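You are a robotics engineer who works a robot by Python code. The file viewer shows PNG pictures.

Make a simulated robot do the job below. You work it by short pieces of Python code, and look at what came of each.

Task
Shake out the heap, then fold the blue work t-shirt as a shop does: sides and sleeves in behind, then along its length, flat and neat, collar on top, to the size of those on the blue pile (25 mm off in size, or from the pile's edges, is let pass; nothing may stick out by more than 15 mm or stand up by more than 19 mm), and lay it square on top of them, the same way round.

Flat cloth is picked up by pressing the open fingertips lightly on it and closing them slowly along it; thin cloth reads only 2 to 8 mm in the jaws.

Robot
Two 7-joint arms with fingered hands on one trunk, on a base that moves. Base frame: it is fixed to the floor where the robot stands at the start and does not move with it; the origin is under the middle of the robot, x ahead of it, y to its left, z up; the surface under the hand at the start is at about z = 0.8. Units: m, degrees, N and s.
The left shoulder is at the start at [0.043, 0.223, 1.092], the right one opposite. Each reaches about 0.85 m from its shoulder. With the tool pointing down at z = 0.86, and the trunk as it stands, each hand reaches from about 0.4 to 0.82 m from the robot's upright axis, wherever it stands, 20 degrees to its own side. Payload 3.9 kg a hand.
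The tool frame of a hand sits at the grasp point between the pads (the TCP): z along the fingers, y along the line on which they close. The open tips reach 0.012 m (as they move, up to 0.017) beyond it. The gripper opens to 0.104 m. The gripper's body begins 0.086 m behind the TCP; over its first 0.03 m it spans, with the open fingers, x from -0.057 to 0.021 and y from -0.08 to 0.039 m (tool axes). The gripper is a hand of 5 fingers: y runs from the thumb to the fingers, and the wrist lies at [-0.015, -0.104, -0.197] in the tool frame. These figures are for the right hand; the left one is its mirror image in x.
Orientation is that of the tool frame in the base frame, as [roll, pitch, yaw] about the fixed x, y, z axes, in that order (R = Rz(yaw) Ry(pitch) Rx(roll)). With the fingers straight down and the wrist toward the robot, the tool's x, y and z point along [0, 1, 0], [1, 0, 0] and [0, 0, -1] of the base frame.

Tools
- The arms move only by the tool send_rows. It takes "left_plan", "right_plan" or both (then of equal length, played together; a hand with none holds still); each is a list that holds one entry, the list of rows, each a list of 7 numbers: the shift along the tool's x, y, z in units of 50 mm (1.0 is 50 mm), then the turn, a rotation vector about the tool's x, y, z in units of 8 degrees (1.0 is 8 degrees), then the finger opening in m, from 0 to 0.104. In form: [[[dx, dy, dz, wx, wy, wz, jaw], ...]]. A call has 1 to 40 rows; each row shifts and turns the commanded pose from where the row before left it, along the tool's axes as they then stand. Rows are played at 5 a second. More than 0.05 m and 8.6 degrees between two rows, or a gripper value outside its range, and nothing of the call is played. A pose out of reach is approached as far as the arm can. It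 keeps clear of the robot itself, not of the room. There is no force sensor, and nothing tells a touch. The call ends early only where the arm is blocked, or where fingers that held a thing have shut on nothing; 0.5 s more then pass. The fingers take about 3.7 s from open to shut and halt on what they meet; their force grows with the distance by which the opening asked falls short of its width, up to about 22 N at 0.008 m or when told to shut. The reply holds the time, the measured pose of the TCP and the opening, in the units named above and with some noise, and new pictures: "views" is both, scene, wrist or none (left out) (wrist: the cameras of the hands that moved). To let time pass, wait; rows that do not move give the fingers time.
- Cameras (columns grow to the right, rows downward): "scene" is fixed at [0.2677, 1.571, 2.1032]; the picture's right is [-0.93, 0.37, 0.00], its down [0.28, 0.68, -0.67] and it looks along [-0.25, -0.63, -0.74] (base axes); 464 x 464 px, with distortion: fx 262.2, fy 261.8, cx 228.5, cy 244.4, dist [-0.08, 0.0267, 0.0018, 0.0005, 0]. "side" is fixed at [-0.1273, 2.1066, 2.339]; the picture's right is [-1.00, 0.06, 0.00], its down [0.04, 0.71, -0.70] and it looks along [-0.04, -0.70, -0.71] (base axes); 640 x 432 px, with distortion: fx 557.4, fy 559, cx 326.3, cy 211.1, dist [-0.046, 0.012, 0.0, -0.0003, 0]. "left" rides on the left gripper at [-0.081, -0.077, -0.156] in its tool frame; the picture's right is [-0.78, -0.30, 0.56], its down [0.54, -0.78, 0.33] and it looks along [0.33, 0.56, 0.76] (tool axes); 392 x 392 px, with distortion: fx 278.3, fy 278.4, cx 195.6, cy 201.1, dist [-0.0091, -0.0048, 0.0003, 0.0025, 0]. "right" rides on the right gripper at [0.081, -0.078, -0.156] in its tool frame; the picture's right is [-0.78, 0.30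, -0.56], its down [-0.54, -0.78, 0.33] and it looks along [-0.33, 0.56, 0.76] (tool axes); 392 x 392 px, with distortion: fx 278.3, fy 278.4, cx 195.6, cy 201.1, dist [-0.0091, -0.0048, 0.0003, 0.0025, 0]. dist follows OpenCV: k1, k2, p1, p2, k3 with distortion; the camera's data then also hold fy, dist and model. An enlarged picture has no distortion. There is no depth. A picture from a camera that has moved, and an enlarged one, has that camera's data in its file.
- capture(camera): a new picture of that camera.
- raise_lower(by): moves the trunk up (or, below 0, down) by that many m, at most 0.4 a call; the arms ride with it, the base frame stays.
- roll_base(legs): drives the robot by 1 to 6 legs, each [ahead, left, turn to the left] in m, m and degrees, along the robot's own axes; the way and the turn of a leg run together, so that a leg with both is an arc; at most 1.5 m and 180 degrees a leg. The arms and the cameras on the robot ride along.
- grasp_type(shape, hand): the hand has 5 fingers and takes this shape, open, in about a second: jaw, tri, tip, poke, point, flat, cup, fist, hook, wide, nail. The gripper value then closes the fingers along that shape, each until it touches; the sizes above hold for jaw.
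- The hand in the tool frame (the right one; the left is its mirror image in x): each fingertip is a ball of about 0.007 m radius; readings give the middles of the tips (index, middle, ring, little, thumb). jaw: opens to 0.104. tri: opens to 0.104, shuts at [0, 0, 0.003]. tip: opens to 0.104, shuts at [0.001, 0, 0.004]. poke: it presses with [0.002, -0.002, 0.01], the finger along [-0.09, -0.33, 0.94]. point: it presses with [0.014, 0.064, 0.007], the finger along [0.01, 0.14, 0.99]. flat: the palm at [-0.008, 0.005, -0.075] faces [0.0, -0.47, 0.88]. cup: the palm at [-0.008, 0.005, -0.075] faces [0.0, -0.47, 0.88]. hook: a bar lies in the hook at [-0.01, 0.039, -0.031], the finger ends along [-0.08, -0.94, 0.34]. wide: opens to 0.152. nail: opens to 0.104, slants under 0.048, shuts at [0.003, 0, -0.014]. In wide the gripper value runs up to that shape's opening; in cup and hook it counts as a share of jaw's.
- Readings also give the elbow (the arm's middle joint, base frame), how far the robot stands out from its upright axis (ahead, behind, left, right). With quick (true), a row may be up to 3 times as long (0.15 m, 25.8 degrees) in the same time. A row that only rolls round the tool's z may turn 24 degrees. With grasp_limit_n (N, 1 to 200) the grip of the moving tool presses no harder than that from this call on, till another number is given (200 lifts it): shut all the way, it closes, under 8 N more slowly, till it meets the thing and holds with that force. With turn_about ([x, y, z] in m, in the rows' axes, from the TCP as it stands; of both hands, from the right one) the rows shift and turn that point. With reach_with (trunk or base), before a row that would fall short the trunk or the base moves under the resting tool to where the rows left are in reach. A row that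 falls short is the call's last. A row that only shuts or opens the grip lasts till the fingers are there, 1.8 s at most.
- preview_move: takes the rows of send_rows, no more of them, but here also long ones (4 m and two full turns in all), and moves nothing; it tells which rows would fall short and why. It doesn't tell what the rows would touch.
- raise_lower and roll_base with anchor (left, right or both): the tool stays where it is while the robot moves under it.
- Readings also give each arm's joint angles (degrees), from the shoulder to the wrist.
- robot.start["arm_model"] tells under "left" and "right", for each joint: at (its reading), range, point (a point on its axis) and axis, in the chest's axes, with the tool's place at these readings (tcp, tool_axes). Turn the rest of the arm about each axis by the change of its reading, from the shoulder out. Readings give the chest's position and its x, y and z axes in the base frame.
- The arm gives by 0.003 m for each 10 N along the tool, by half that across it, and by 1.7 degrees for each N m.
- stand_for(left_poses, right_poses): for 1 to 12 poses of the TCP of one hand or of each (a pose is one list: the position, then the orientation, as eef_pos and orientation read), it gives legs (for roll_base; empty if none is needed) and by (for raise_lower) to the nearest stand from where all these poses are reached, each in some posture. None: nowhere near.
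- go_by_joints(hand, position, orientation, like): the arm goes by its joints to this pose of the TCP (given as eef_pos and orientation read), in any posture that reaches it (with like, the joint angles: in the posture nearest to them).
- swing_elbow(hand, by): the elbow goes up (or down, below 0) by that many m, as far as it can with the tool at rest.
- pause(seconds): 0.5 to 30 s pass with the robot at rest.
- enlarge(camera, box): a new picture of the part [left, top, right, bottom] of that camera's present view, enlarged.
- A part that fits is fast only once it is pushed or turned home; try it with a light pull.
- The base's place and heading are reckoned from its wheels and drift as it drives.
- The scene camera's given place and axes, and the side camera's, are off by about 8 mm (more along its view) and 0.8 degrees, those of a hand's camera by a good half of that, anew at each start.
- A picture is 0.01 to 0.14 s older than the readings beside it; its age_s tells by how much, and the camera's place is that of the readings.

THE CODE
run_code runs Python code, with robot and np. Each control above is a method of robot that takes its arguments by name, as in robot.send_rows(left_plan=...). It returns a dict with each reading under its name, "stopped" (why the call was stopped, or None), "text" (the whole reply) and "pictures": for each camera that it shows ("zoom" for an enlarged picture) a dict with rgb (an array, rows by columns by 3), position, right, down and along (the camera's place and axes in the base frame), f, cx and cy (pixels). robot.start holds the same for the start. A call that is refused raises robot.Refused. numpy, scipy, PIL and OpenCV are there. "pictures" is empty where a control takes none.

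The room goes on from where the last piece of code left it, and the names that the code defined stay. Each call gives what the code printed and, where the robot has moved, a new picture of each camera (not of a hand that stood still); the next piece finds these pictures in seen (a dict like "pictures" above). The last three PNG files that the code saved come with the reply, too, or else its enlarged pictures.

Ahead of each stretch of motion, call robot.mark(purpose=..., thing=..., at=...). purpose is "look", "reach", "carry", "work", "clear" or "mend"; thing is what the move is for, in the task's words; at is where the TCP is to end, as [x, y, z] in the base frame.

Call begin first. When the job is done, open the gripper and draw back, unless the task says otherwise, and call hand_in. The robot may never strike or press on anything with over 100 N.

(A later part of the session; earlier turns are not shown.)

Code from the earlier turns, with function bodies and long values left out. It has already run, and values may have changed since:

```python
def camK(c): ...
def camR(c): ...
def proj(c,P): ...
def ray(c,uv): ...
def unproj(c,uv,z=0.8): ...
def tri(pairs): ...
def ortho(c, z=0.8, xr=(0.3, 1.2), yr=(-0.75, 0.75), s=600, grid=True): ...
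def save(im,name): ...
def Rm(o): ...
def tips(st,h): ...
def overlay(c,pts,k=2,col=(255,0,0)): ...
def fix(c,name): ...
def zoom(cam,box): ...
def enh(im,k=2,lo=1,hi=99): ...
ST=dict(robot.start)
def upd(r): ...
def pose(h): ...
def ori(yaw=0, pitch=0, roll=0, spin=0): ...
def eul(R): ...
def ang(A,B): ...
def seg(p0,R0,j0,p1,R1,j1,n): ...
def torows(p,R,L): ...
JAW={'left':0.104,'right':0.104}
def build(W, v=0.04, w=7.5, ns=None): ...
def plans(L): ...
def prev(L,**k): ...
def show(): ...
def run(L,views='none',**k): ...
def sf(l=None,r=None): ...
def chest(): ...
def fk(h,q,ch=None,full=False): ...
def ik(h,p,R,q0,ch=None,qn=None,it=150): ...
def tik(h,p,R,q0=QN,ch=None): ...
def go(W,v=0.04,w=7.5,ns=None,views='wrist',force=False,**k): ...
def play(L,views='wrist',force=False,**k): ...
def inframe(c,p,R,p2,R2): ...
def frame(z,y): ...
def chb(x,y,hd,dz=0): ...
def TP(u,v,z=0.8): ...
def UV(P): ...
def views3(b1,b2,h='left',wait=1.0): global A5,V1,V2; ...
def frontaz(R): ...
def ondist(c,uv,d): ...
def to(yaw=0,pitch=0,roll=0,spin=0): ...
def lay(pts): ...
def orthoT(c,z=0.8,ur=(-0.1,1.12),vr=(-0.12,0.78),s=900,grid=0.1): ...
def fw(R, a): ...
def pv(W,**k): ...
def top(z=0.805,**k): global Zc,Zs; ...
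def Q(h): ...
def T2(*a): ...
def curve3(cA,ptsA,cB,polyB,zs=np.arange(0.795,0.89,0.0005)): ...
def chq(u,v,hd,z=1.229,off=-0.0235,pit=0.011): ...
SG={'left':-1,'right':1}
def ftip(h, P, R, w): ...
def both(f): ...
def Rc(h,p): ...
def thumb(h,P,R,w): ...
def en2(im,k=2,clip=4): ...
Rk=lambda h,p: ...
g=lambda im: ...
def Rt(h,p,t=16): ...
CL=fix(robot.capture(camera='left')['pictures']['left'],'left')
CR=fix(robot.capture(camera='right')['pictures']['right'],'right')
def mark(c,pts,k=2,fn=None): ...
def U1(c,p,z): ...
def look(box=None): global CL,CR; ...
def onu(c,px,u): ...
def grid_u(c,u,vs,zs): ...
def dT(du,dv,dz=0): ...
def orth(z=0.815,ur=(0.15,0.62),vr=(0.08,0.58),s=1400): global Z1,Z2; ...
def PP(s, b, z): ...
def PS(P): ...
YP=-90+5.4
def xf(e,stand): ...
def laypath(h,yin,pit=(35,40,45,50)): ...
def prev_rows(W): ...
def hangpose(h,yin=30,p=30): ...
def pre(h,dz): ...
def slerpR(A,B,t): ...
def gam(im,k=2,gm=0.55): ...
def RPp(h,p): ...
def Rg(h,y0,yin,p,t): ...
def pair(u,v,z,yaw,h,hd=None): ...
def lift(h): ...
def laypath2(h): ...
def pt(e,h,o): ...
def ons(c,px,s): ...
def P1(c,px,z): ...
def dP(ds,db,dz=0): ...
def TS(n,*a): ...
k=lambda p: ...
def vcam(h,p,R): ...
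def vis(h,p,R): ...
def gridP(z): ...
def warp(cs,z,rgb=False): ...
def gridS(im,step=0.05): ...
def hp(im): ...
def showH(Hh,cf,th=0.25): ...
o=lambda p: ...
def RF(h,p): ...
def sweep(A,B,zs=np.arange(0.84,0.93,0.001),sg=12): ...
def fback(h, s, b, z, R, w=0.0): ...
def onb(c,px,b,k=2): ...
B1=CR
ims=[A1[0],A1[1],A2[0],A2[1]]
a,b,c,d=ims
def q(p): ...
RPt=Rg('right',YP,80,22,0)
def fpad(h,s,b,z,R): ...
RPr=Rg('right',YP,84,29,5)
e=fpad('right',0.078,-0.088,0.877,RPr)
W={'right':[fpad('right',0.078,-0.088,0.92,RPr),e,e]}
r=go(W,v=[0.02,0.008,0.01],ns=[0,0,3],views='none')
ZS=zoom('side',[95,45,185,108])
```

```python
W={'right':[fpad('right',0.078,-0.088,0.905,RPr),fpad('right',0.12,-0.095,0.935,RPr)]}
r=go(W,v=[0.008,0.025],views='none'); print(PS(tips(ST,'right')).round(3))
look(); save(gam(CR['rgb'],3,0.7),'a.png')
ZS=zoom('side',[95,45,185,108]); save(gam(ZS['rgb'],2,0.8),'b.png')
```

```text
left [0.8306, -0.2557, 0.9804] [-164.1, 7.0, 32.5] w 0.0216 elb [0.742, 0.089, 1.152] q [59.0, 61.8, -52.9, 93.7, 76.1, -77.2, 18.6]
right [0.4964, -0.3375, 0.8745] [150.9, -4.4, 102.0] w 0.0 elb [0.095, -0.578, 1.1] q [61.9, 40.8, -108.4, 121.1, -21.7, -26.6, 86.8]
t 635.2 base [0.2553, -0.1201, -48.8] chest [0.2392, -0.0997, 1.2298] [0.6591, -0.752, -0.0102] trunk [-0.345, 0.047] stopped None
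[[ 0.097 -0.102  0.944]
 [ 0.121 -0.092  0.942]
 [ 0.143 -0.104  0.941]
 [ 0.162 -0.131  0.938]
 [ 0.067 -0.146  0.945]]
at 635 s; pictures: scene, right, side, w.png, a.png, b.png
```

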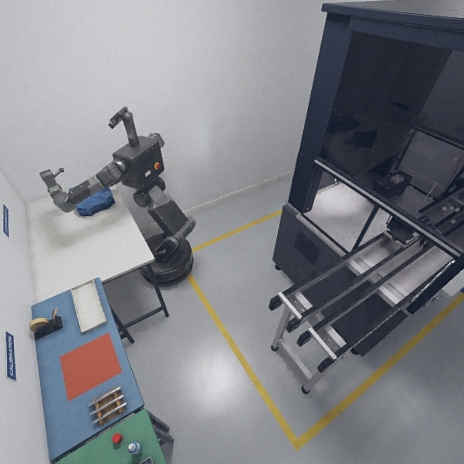

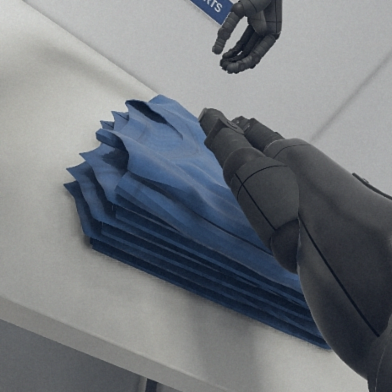

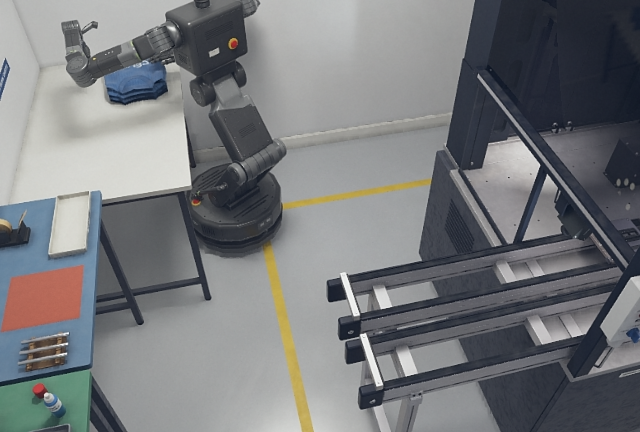

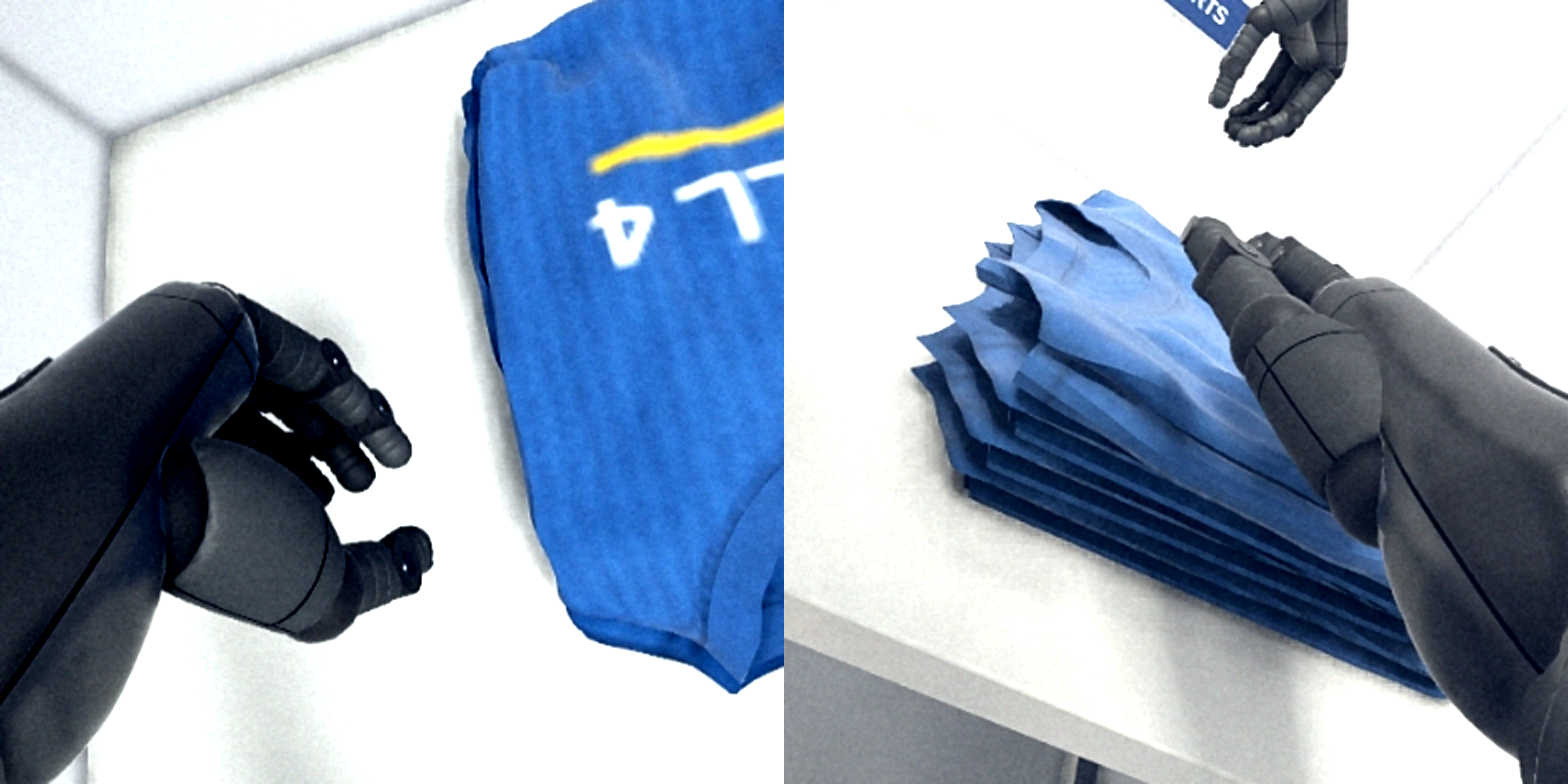

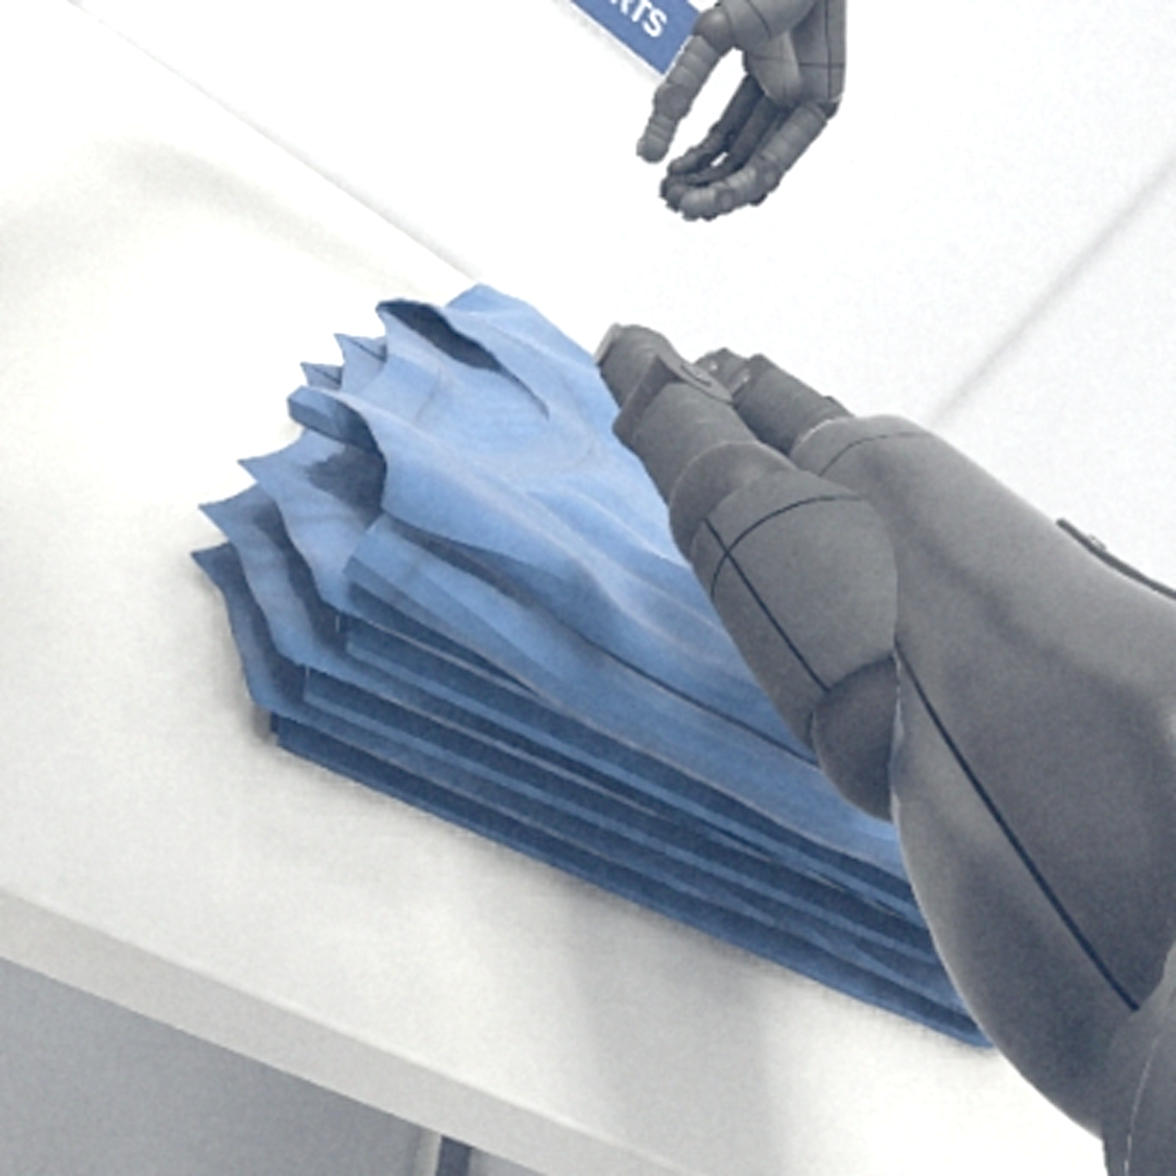

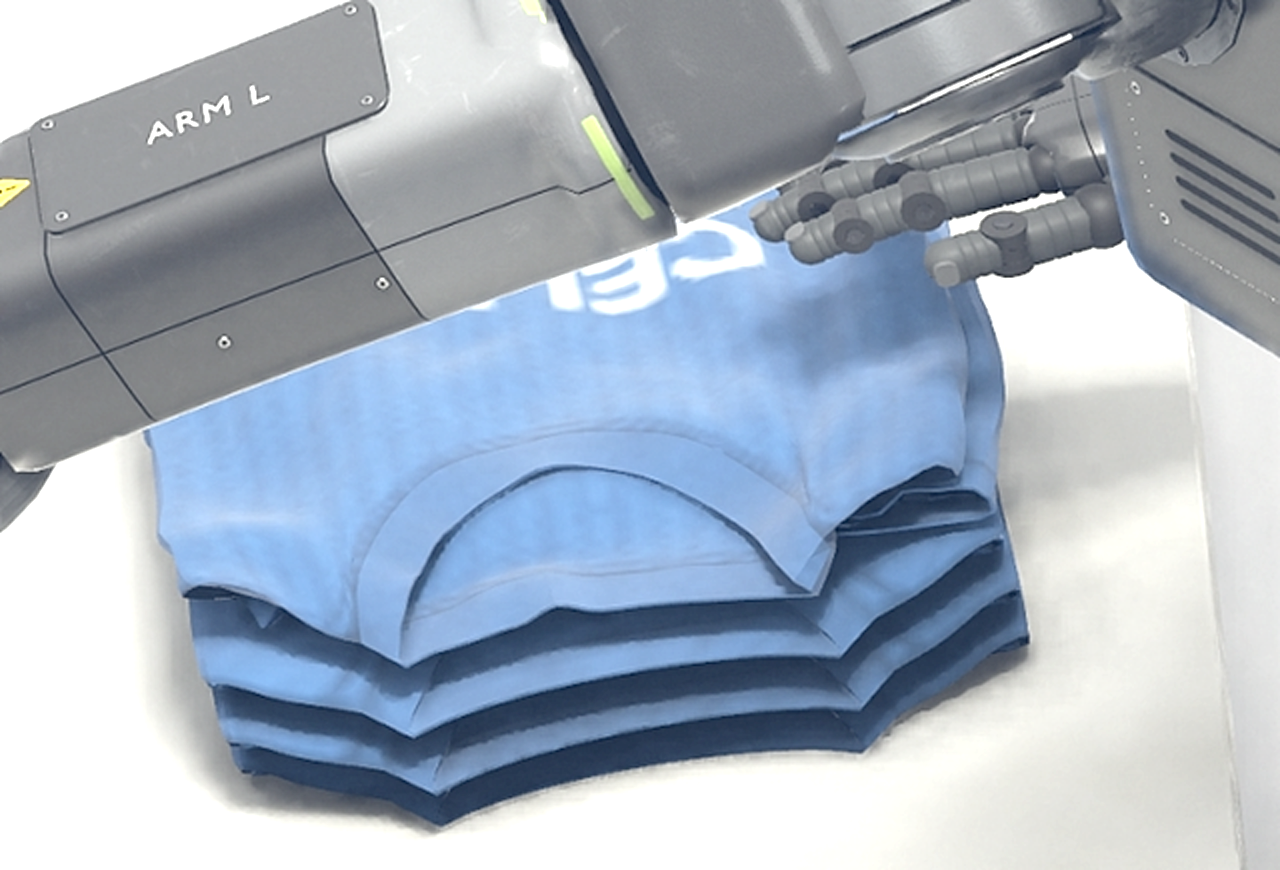

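```python
RPl=Rg('left',YP,0,21,5); RPr2=Rg('right',YP,76,27,5)
eL=fpad('left',0.338,0.088,0.879,RPl); eR=fpad('right',0.318,-0.09,0.879,RPr2)
TF=np.array(ST['right_fingertips']+[[-0.008,0.005,-0.075],[-0.015,-0.104,-0.197],[0.081,-0.078,-0.156]])
print(PS(np.array([pt(eL,'left',t) for t in TF])).round(3)); print(PS(np.array([pt(eR,'right',t) for t in TF])).round(3))
print(UV(np.array([pt(eR,'right',t) for t in TF])).round(3)[:,0])
aL=(eL[0]+dP(-0.02,0,0.10),RPl,0.08)
W={'left':[aL],'right':[fpad('right',0.318,-0.09,0.935,RPr2)]}
pv({'left':[aL,eL],'right':[W['right'][0],eR]})
print(PS(aL[0]))
```

```text
[[0.328 0.066 0.889]
 [0.341 0.089 0.885]
 [0.331 0.112 0.885]
 [0.306 0.134 0.885]
 [0.283 0.04  0.896]
 [0.226 0.091 0.901]
 [0.081 0.108 0.975]
 [0.117 0.009 0.954]]
[[ 0.294 -0.094  0.888]
 [ 0.319 -0.088  0.886]
 [ 0.339 -0.102  0.884]
 [ 0.354 -0.132  0.882]
 [ 0.258 -0.133  0.89 ]
 [ 0.293 -0.2    0.889]
 [ 0.273 -0.352  0.947]
 [ 0.186 -0.291  0.93 ]]
[0.952 0.976 0.997 1.015 0.919 0.96  0.955 0.863]
['every row is in reach']
[[0.22785931 0.07638828 0.92983453]]
at 635 s; pictures: scene, side
```

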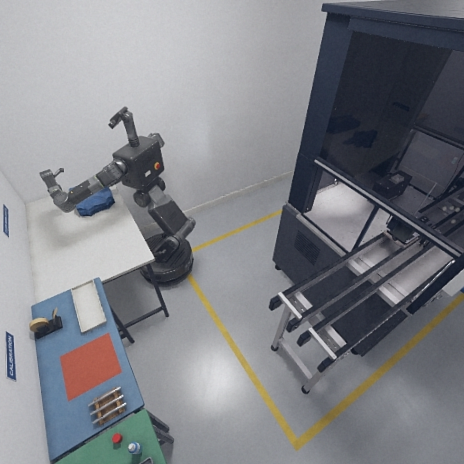

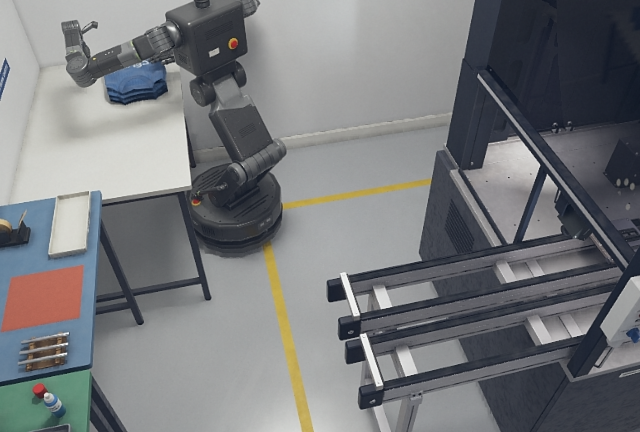

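```python
aL=(eL[0]+dP(-0.005,0,0.108),RPl,0.03)
robot.mark(purpose='reach',thing='foot corners of the blue t-shirt, to pat them flat',at=list(map(float,aL[0])))
r=go({'left':[aL],'right':[fpad('right',0.318,-0.09,0.935,RPr2)]},v=0.035,views='none')
r=upd(robot.grasp_type(shape='flat',hand='left')); JAW['left']=0.104
print(PS(tips(ST,'left')).round(3)); look(); Q0=(CL,CR)
save(np.hstack([gam(CL['rgb'],2,0.7),gam(CR['rgb'],2,0.7)]),'a.png')
ZS=zoom('side',[95,45,185,108]); save(gam(ZS['rgb'],2,0.8),'b.png')
```

```text
left [0.7757, -0.408, 0.9376] [158.9, 4.6, 13.6] w 0.0307 elb [0.72, 0.063, 1.081] q [43.4, 51.6, -51.8, 98.7, 53.1, -34.6, 16.9]
right [0.5523, -0.5156, 0.8755] [153.0, -4.4, 93.8] w 0.0 elb [0.102, -0.592, 1.139] q [70.8, 41.6, -104.9, 96.4, -13.3, -5.9, 91.5]
t 637.6 base [0.2553, -0.1201, -48.8] chest [0.2389, -0.1006, 1.2305] [0.6591, -0.752, -0.0105] trunk [-0.345, 0.047] stopped None
[[0.321 0.066 0.991]
 [0.331 0.087 0.985]
 [0.324 0.11  0.989]
 [0.3   0.133 0.989]
 [0.274 0.033 1.003]]
at 639 s; pictures: scene, right, left, side, w.png, a.png, b.png
```

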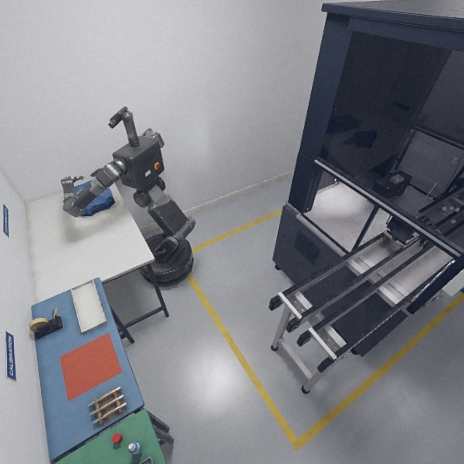

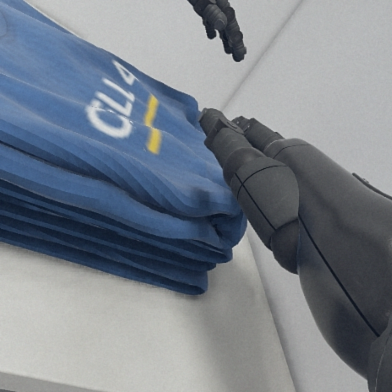

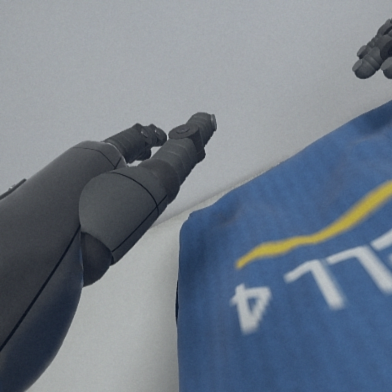

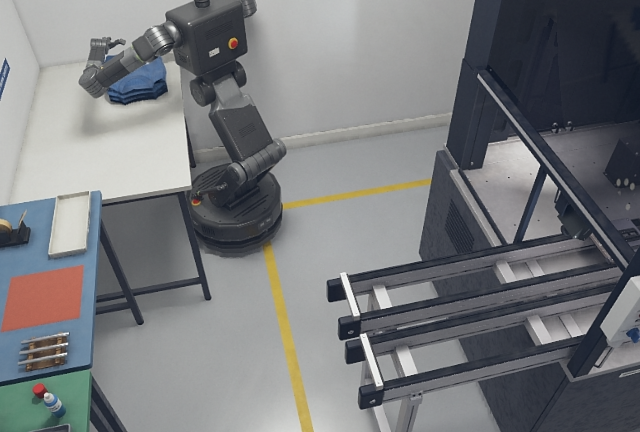

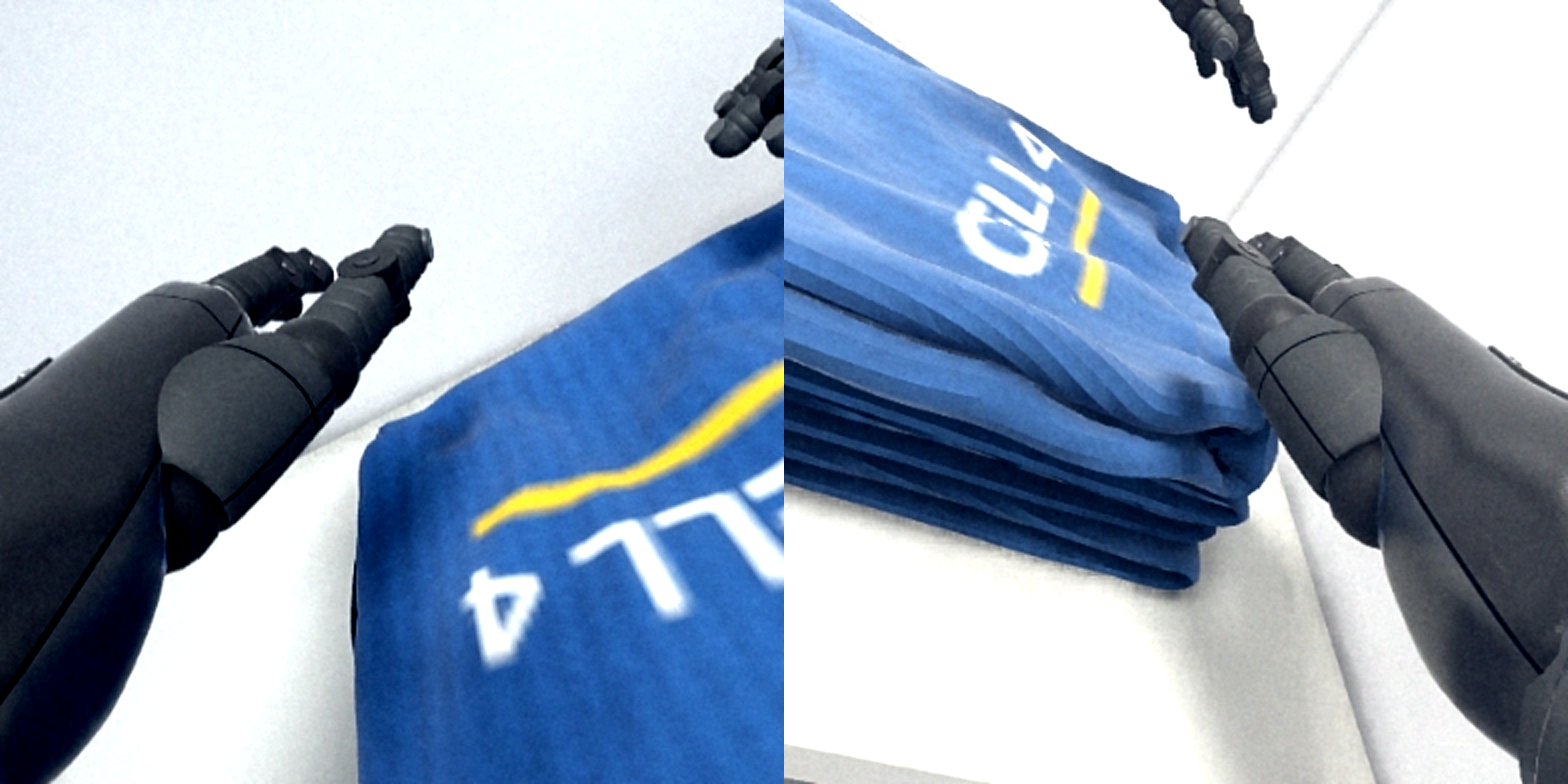

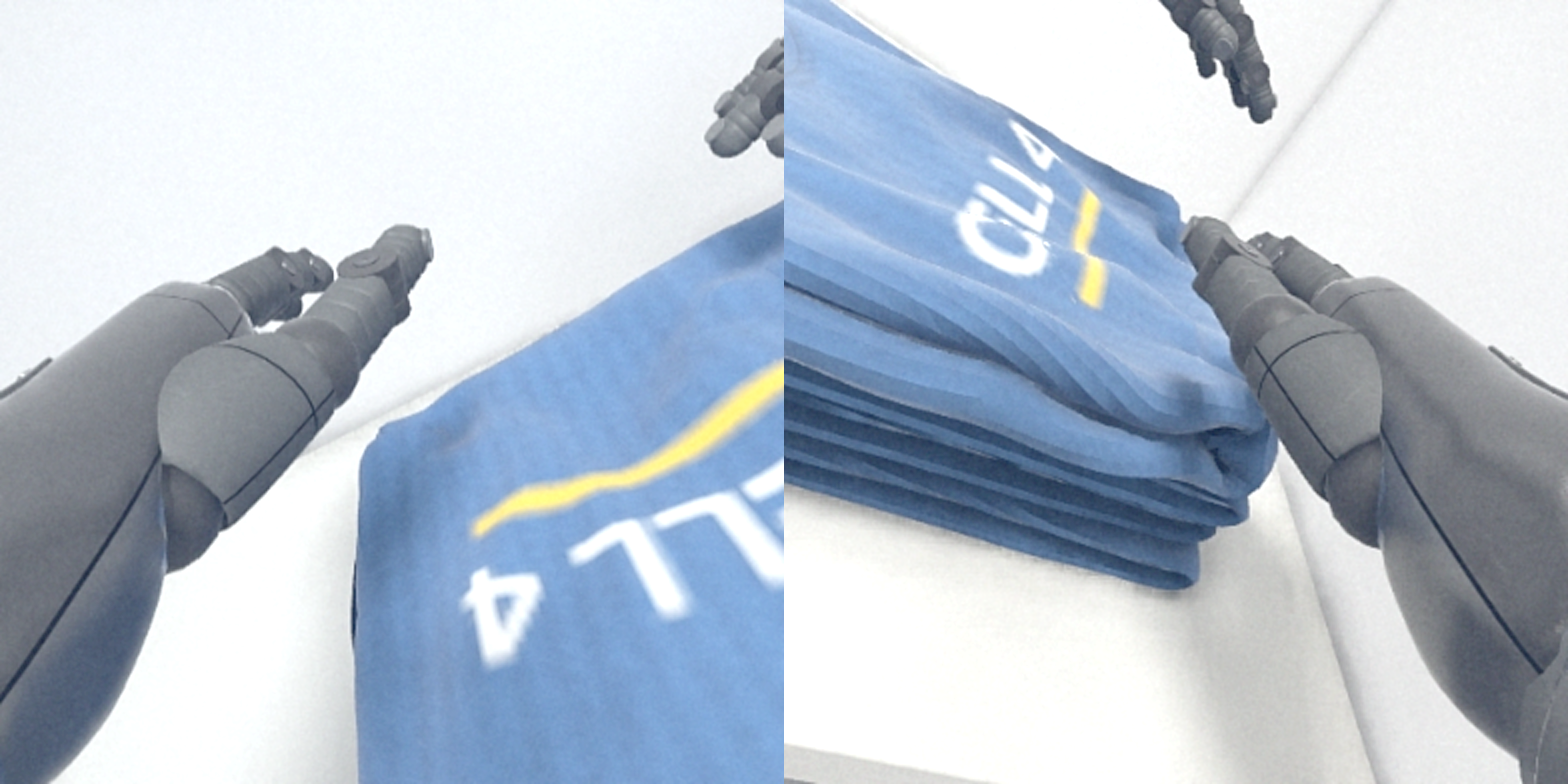

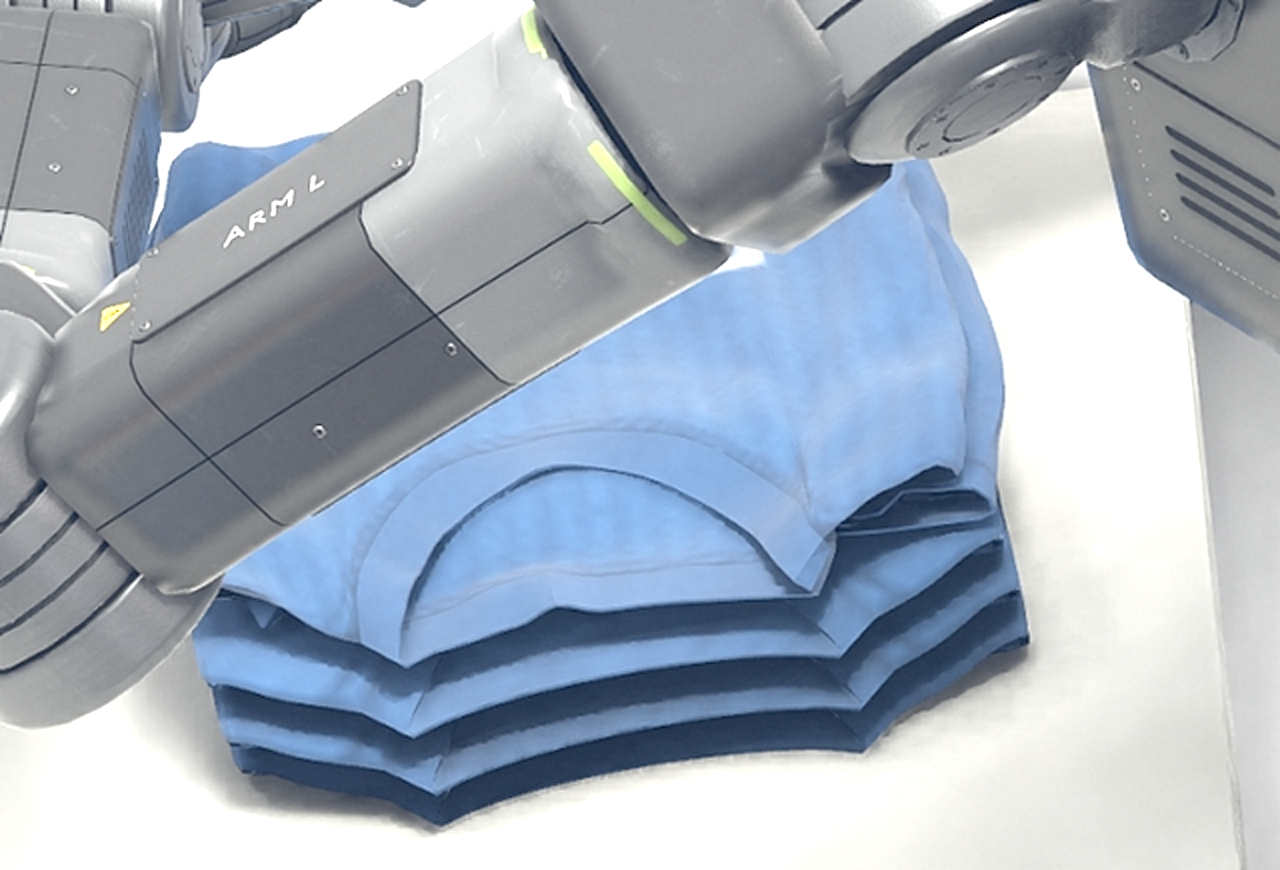

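```python
eR=fpad('right',0.315,-0.092,0.878,RPr2); eL=fpad('left',0.338,0.090,0.880,RPl)
up=lambda e,dz:(e[0]+np.array([0,0,dz]),e[1],e[2])
robot.mark(purpose='work',thing='foot corners of the blue t-shirt, patted flat',at=list(map(float,eL[0])))
r=go({'left':[up(eL,0.04),eL,eL],'right':[up(eR,0.04),eR,eR]},v=[0.025,0.008,0.01],ns=[0,0,3],views='none')
for h in SG: print(PS(tips(ST,h)).round(3))
look(); save(np.hstack([gam(CL['rgb'],2,0.7),gam(CR['rgb'],2,0.7)]),'a.png')
ZS=zoom('side',[95,45,185,108]); save(gam(ZS['rgb'],2,0.8),'b.png')
```

```text
left [0.7802, -0.4123, 0.8309] [158.9, 4.6, 13.7] w 0.096 elb [0.702, 0.046, 1.047] q [38.5, 45.7, -57.7, 84.8, 52.5, -20.5, 10.5]
right [0.5493, -0.5132, 0.8203] [152.9, -4.4, 93.8] w 0.0 elb [0.099, -0.572, 1.0859] q [58.1, 39.4, -95.8, 89.1, -18.4, -2.3, 87.5]
t 640.9 base [0.2553, -0.1201, -48.8] chest [0.2389, -0.1005, 1.2301] [0.6591, -0.752, -0.0105] trunk [-0.345, 0.047] stopped None
[[0.328 0.068 0.89 ]
 [0.339 0.091 0.887]
 [0.332 0.113 0.885]
 [0.307 0.137 0.888]
 [0.283 0.042 0.898]]
[[ 0.291 -0.097  0.887]
 [ 0.316 -0.09   0.885]
 [ 0.336 -0.105  0.884]
 [ 0.352 -0.134  0.882]
 [ 0.255 -0.135  0.889]]
at 641 s; pictures: scene, right, left, side, w.png, a.png, b.png
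```

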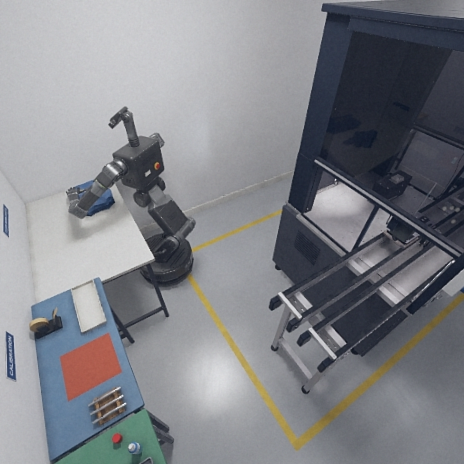

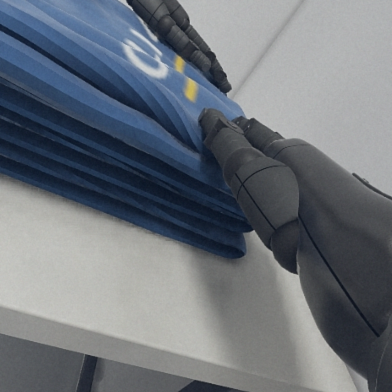

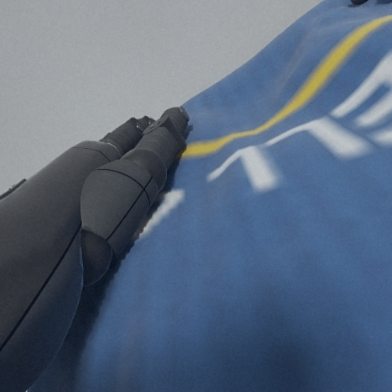

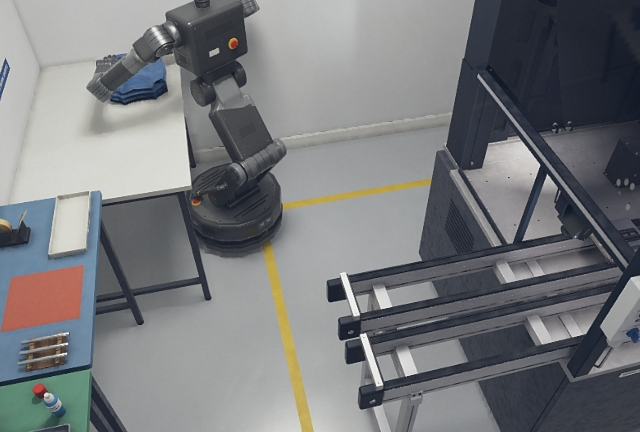

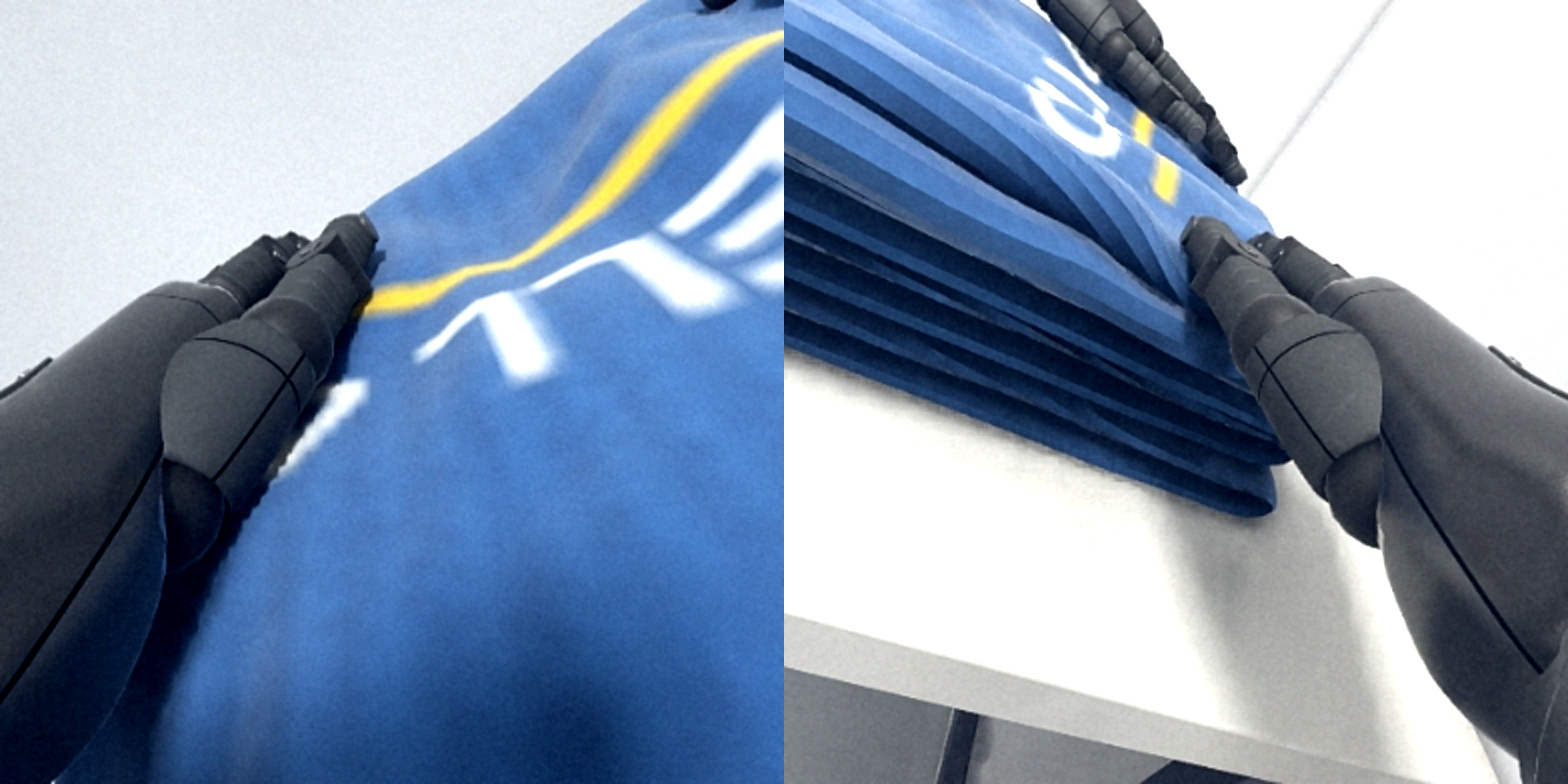

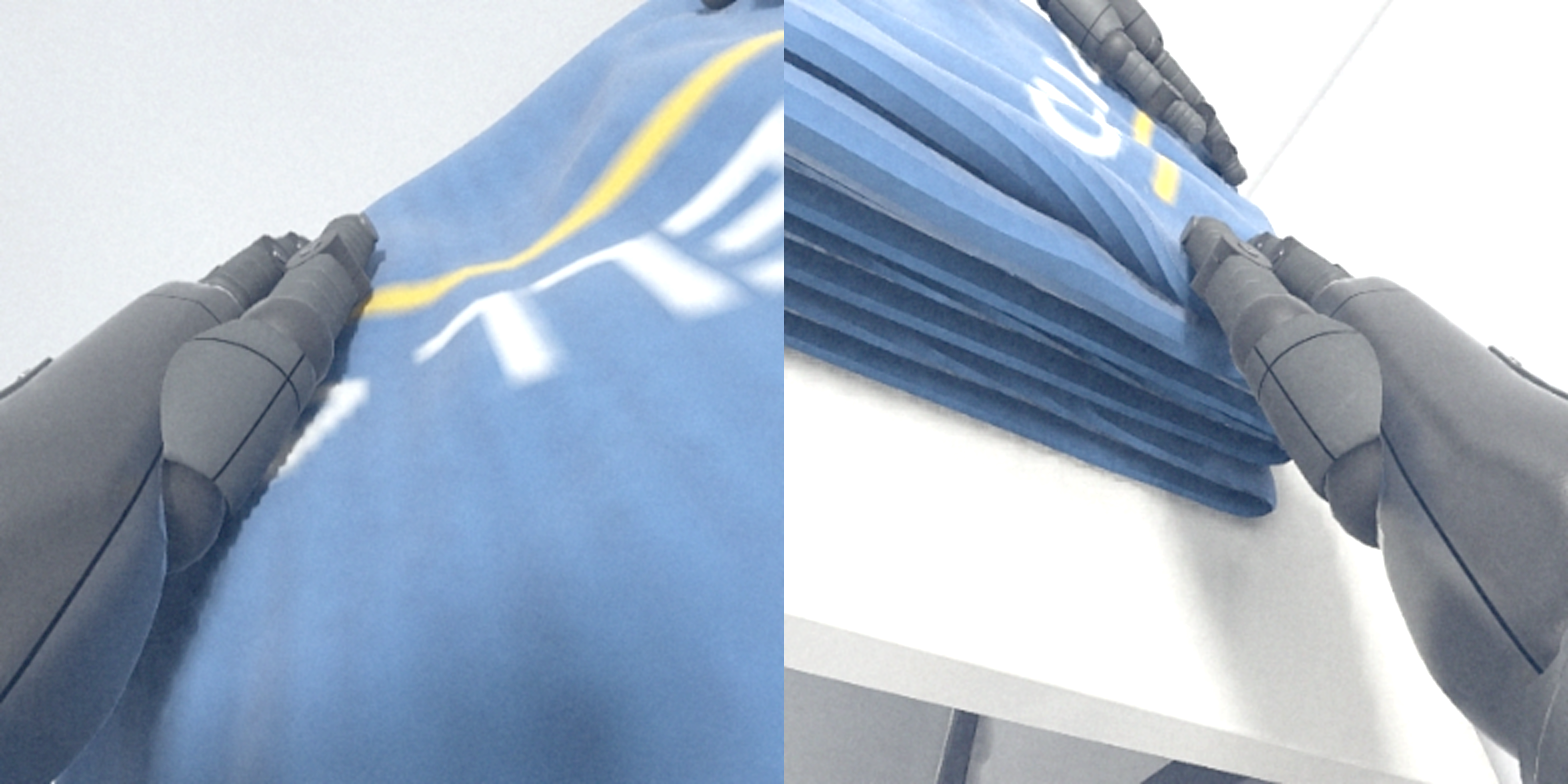

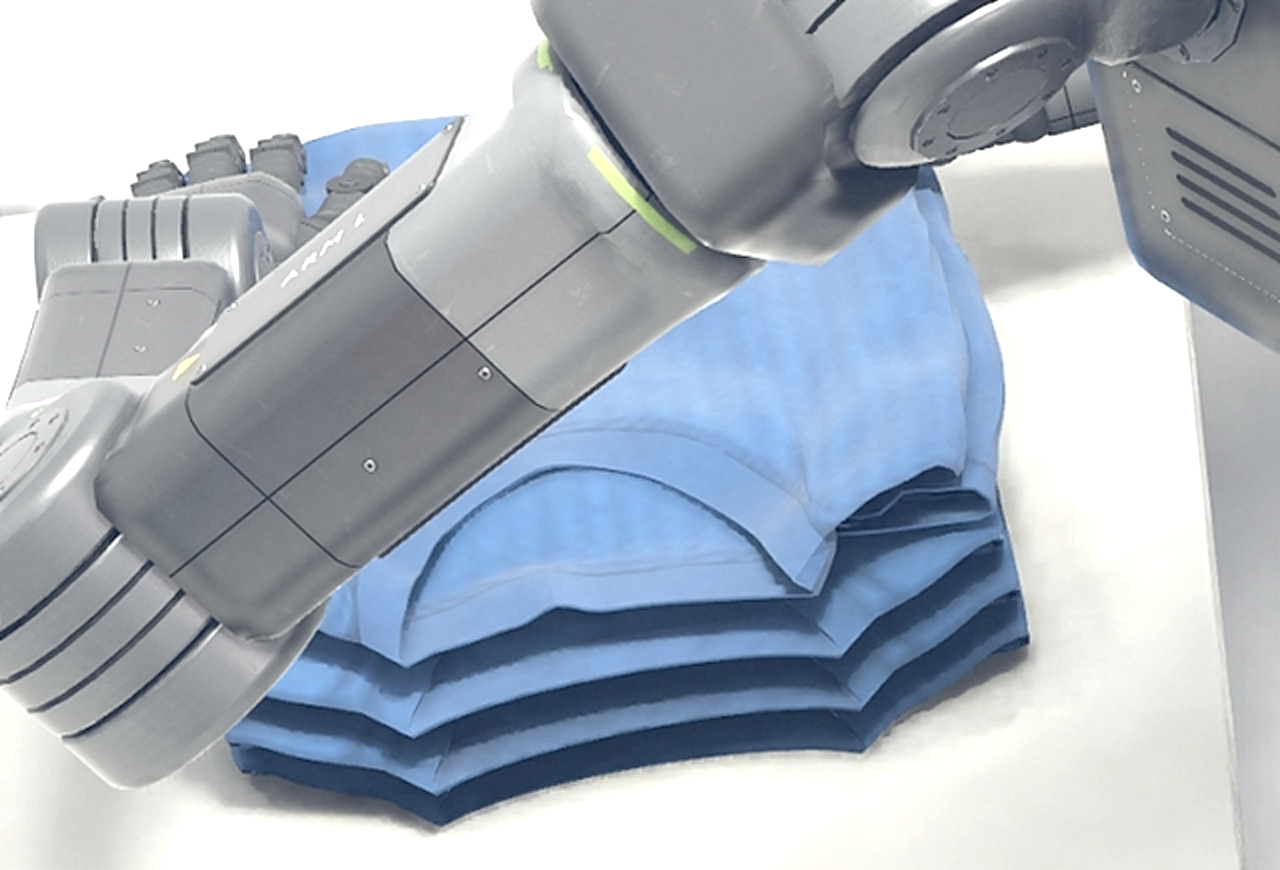

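```python
eL2=fpad('left',0.225,0.075,0.880,RPl)
WL=[up(eL,-0.005),up(eL,-0.005),up(eL,0.035),up(eL2,0.04),eL2,eL2,up(eL2,0.035),up(eL2,0.09)]
WR=[up(eR,-0.005),up(eR,-0.005),up(eR,0.035),up(eR,0.05),None,None,None,None]
r=go({'left':WL,'right':WR},v=[0.005,0.01,0.01,0.035,0.008,0.01,0.012,0.03],ns=[0,2,0,0,0,2,0,0],views='none')
for h in SG: print(PS(tips(ST,h)).round(3))
look(); Q1=(CL,CR); save(np.hstack([gam(CL['rgb'],2,0.7),gam(CR['rgb'],2,0.7)]),'a.png')
ZS=zoom('side',[95,45,185,108]); save(gam(ZS['rgb'],2,0.8),'b.png')
```

```text
left [0.7371, -0.3066, 0.9207] [159.0, 4.6, 13.7] w 0.096 elb [0.7, 0.162, 1.109] q [23.7, 67.5, -43.3, 116.3, 44.4, -27.2, 27.6]
right [0.5499, -0.5126, 0.8698] [153.0, -4.4, 93.8] w 0.0 elb [0.1, -0.5899, 1.132] q [69.2, 41.7, -103.8, 96.4, -12.2, -6.0, 89.1]
t 646.9 base [0.2553, -0.1201, -48.8] chest [0.2388, -0.0998, 1.23] [0.6591, -0.752, -0.0101] trunk [-0.345, 0.047] stopped None
[[0.215 0.055 0.979]
 [0.226 0.078 0.977]
 [0.219 0.1   0.975]
 [0.194 0.123 0.977]
 [0.17  0.029 0.987]]
[[ 0.291 -0.096  0.937]
 [ 0.315 -0.09   0.935]
 [ 0.336 -0.102  0.933]
 [ 0.351 -0.133  0.931]
 [ 0.254 -0.134  0.939]]
at 647 s; pictures: scene, right, left, side, w.png, a.png, b.png
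```

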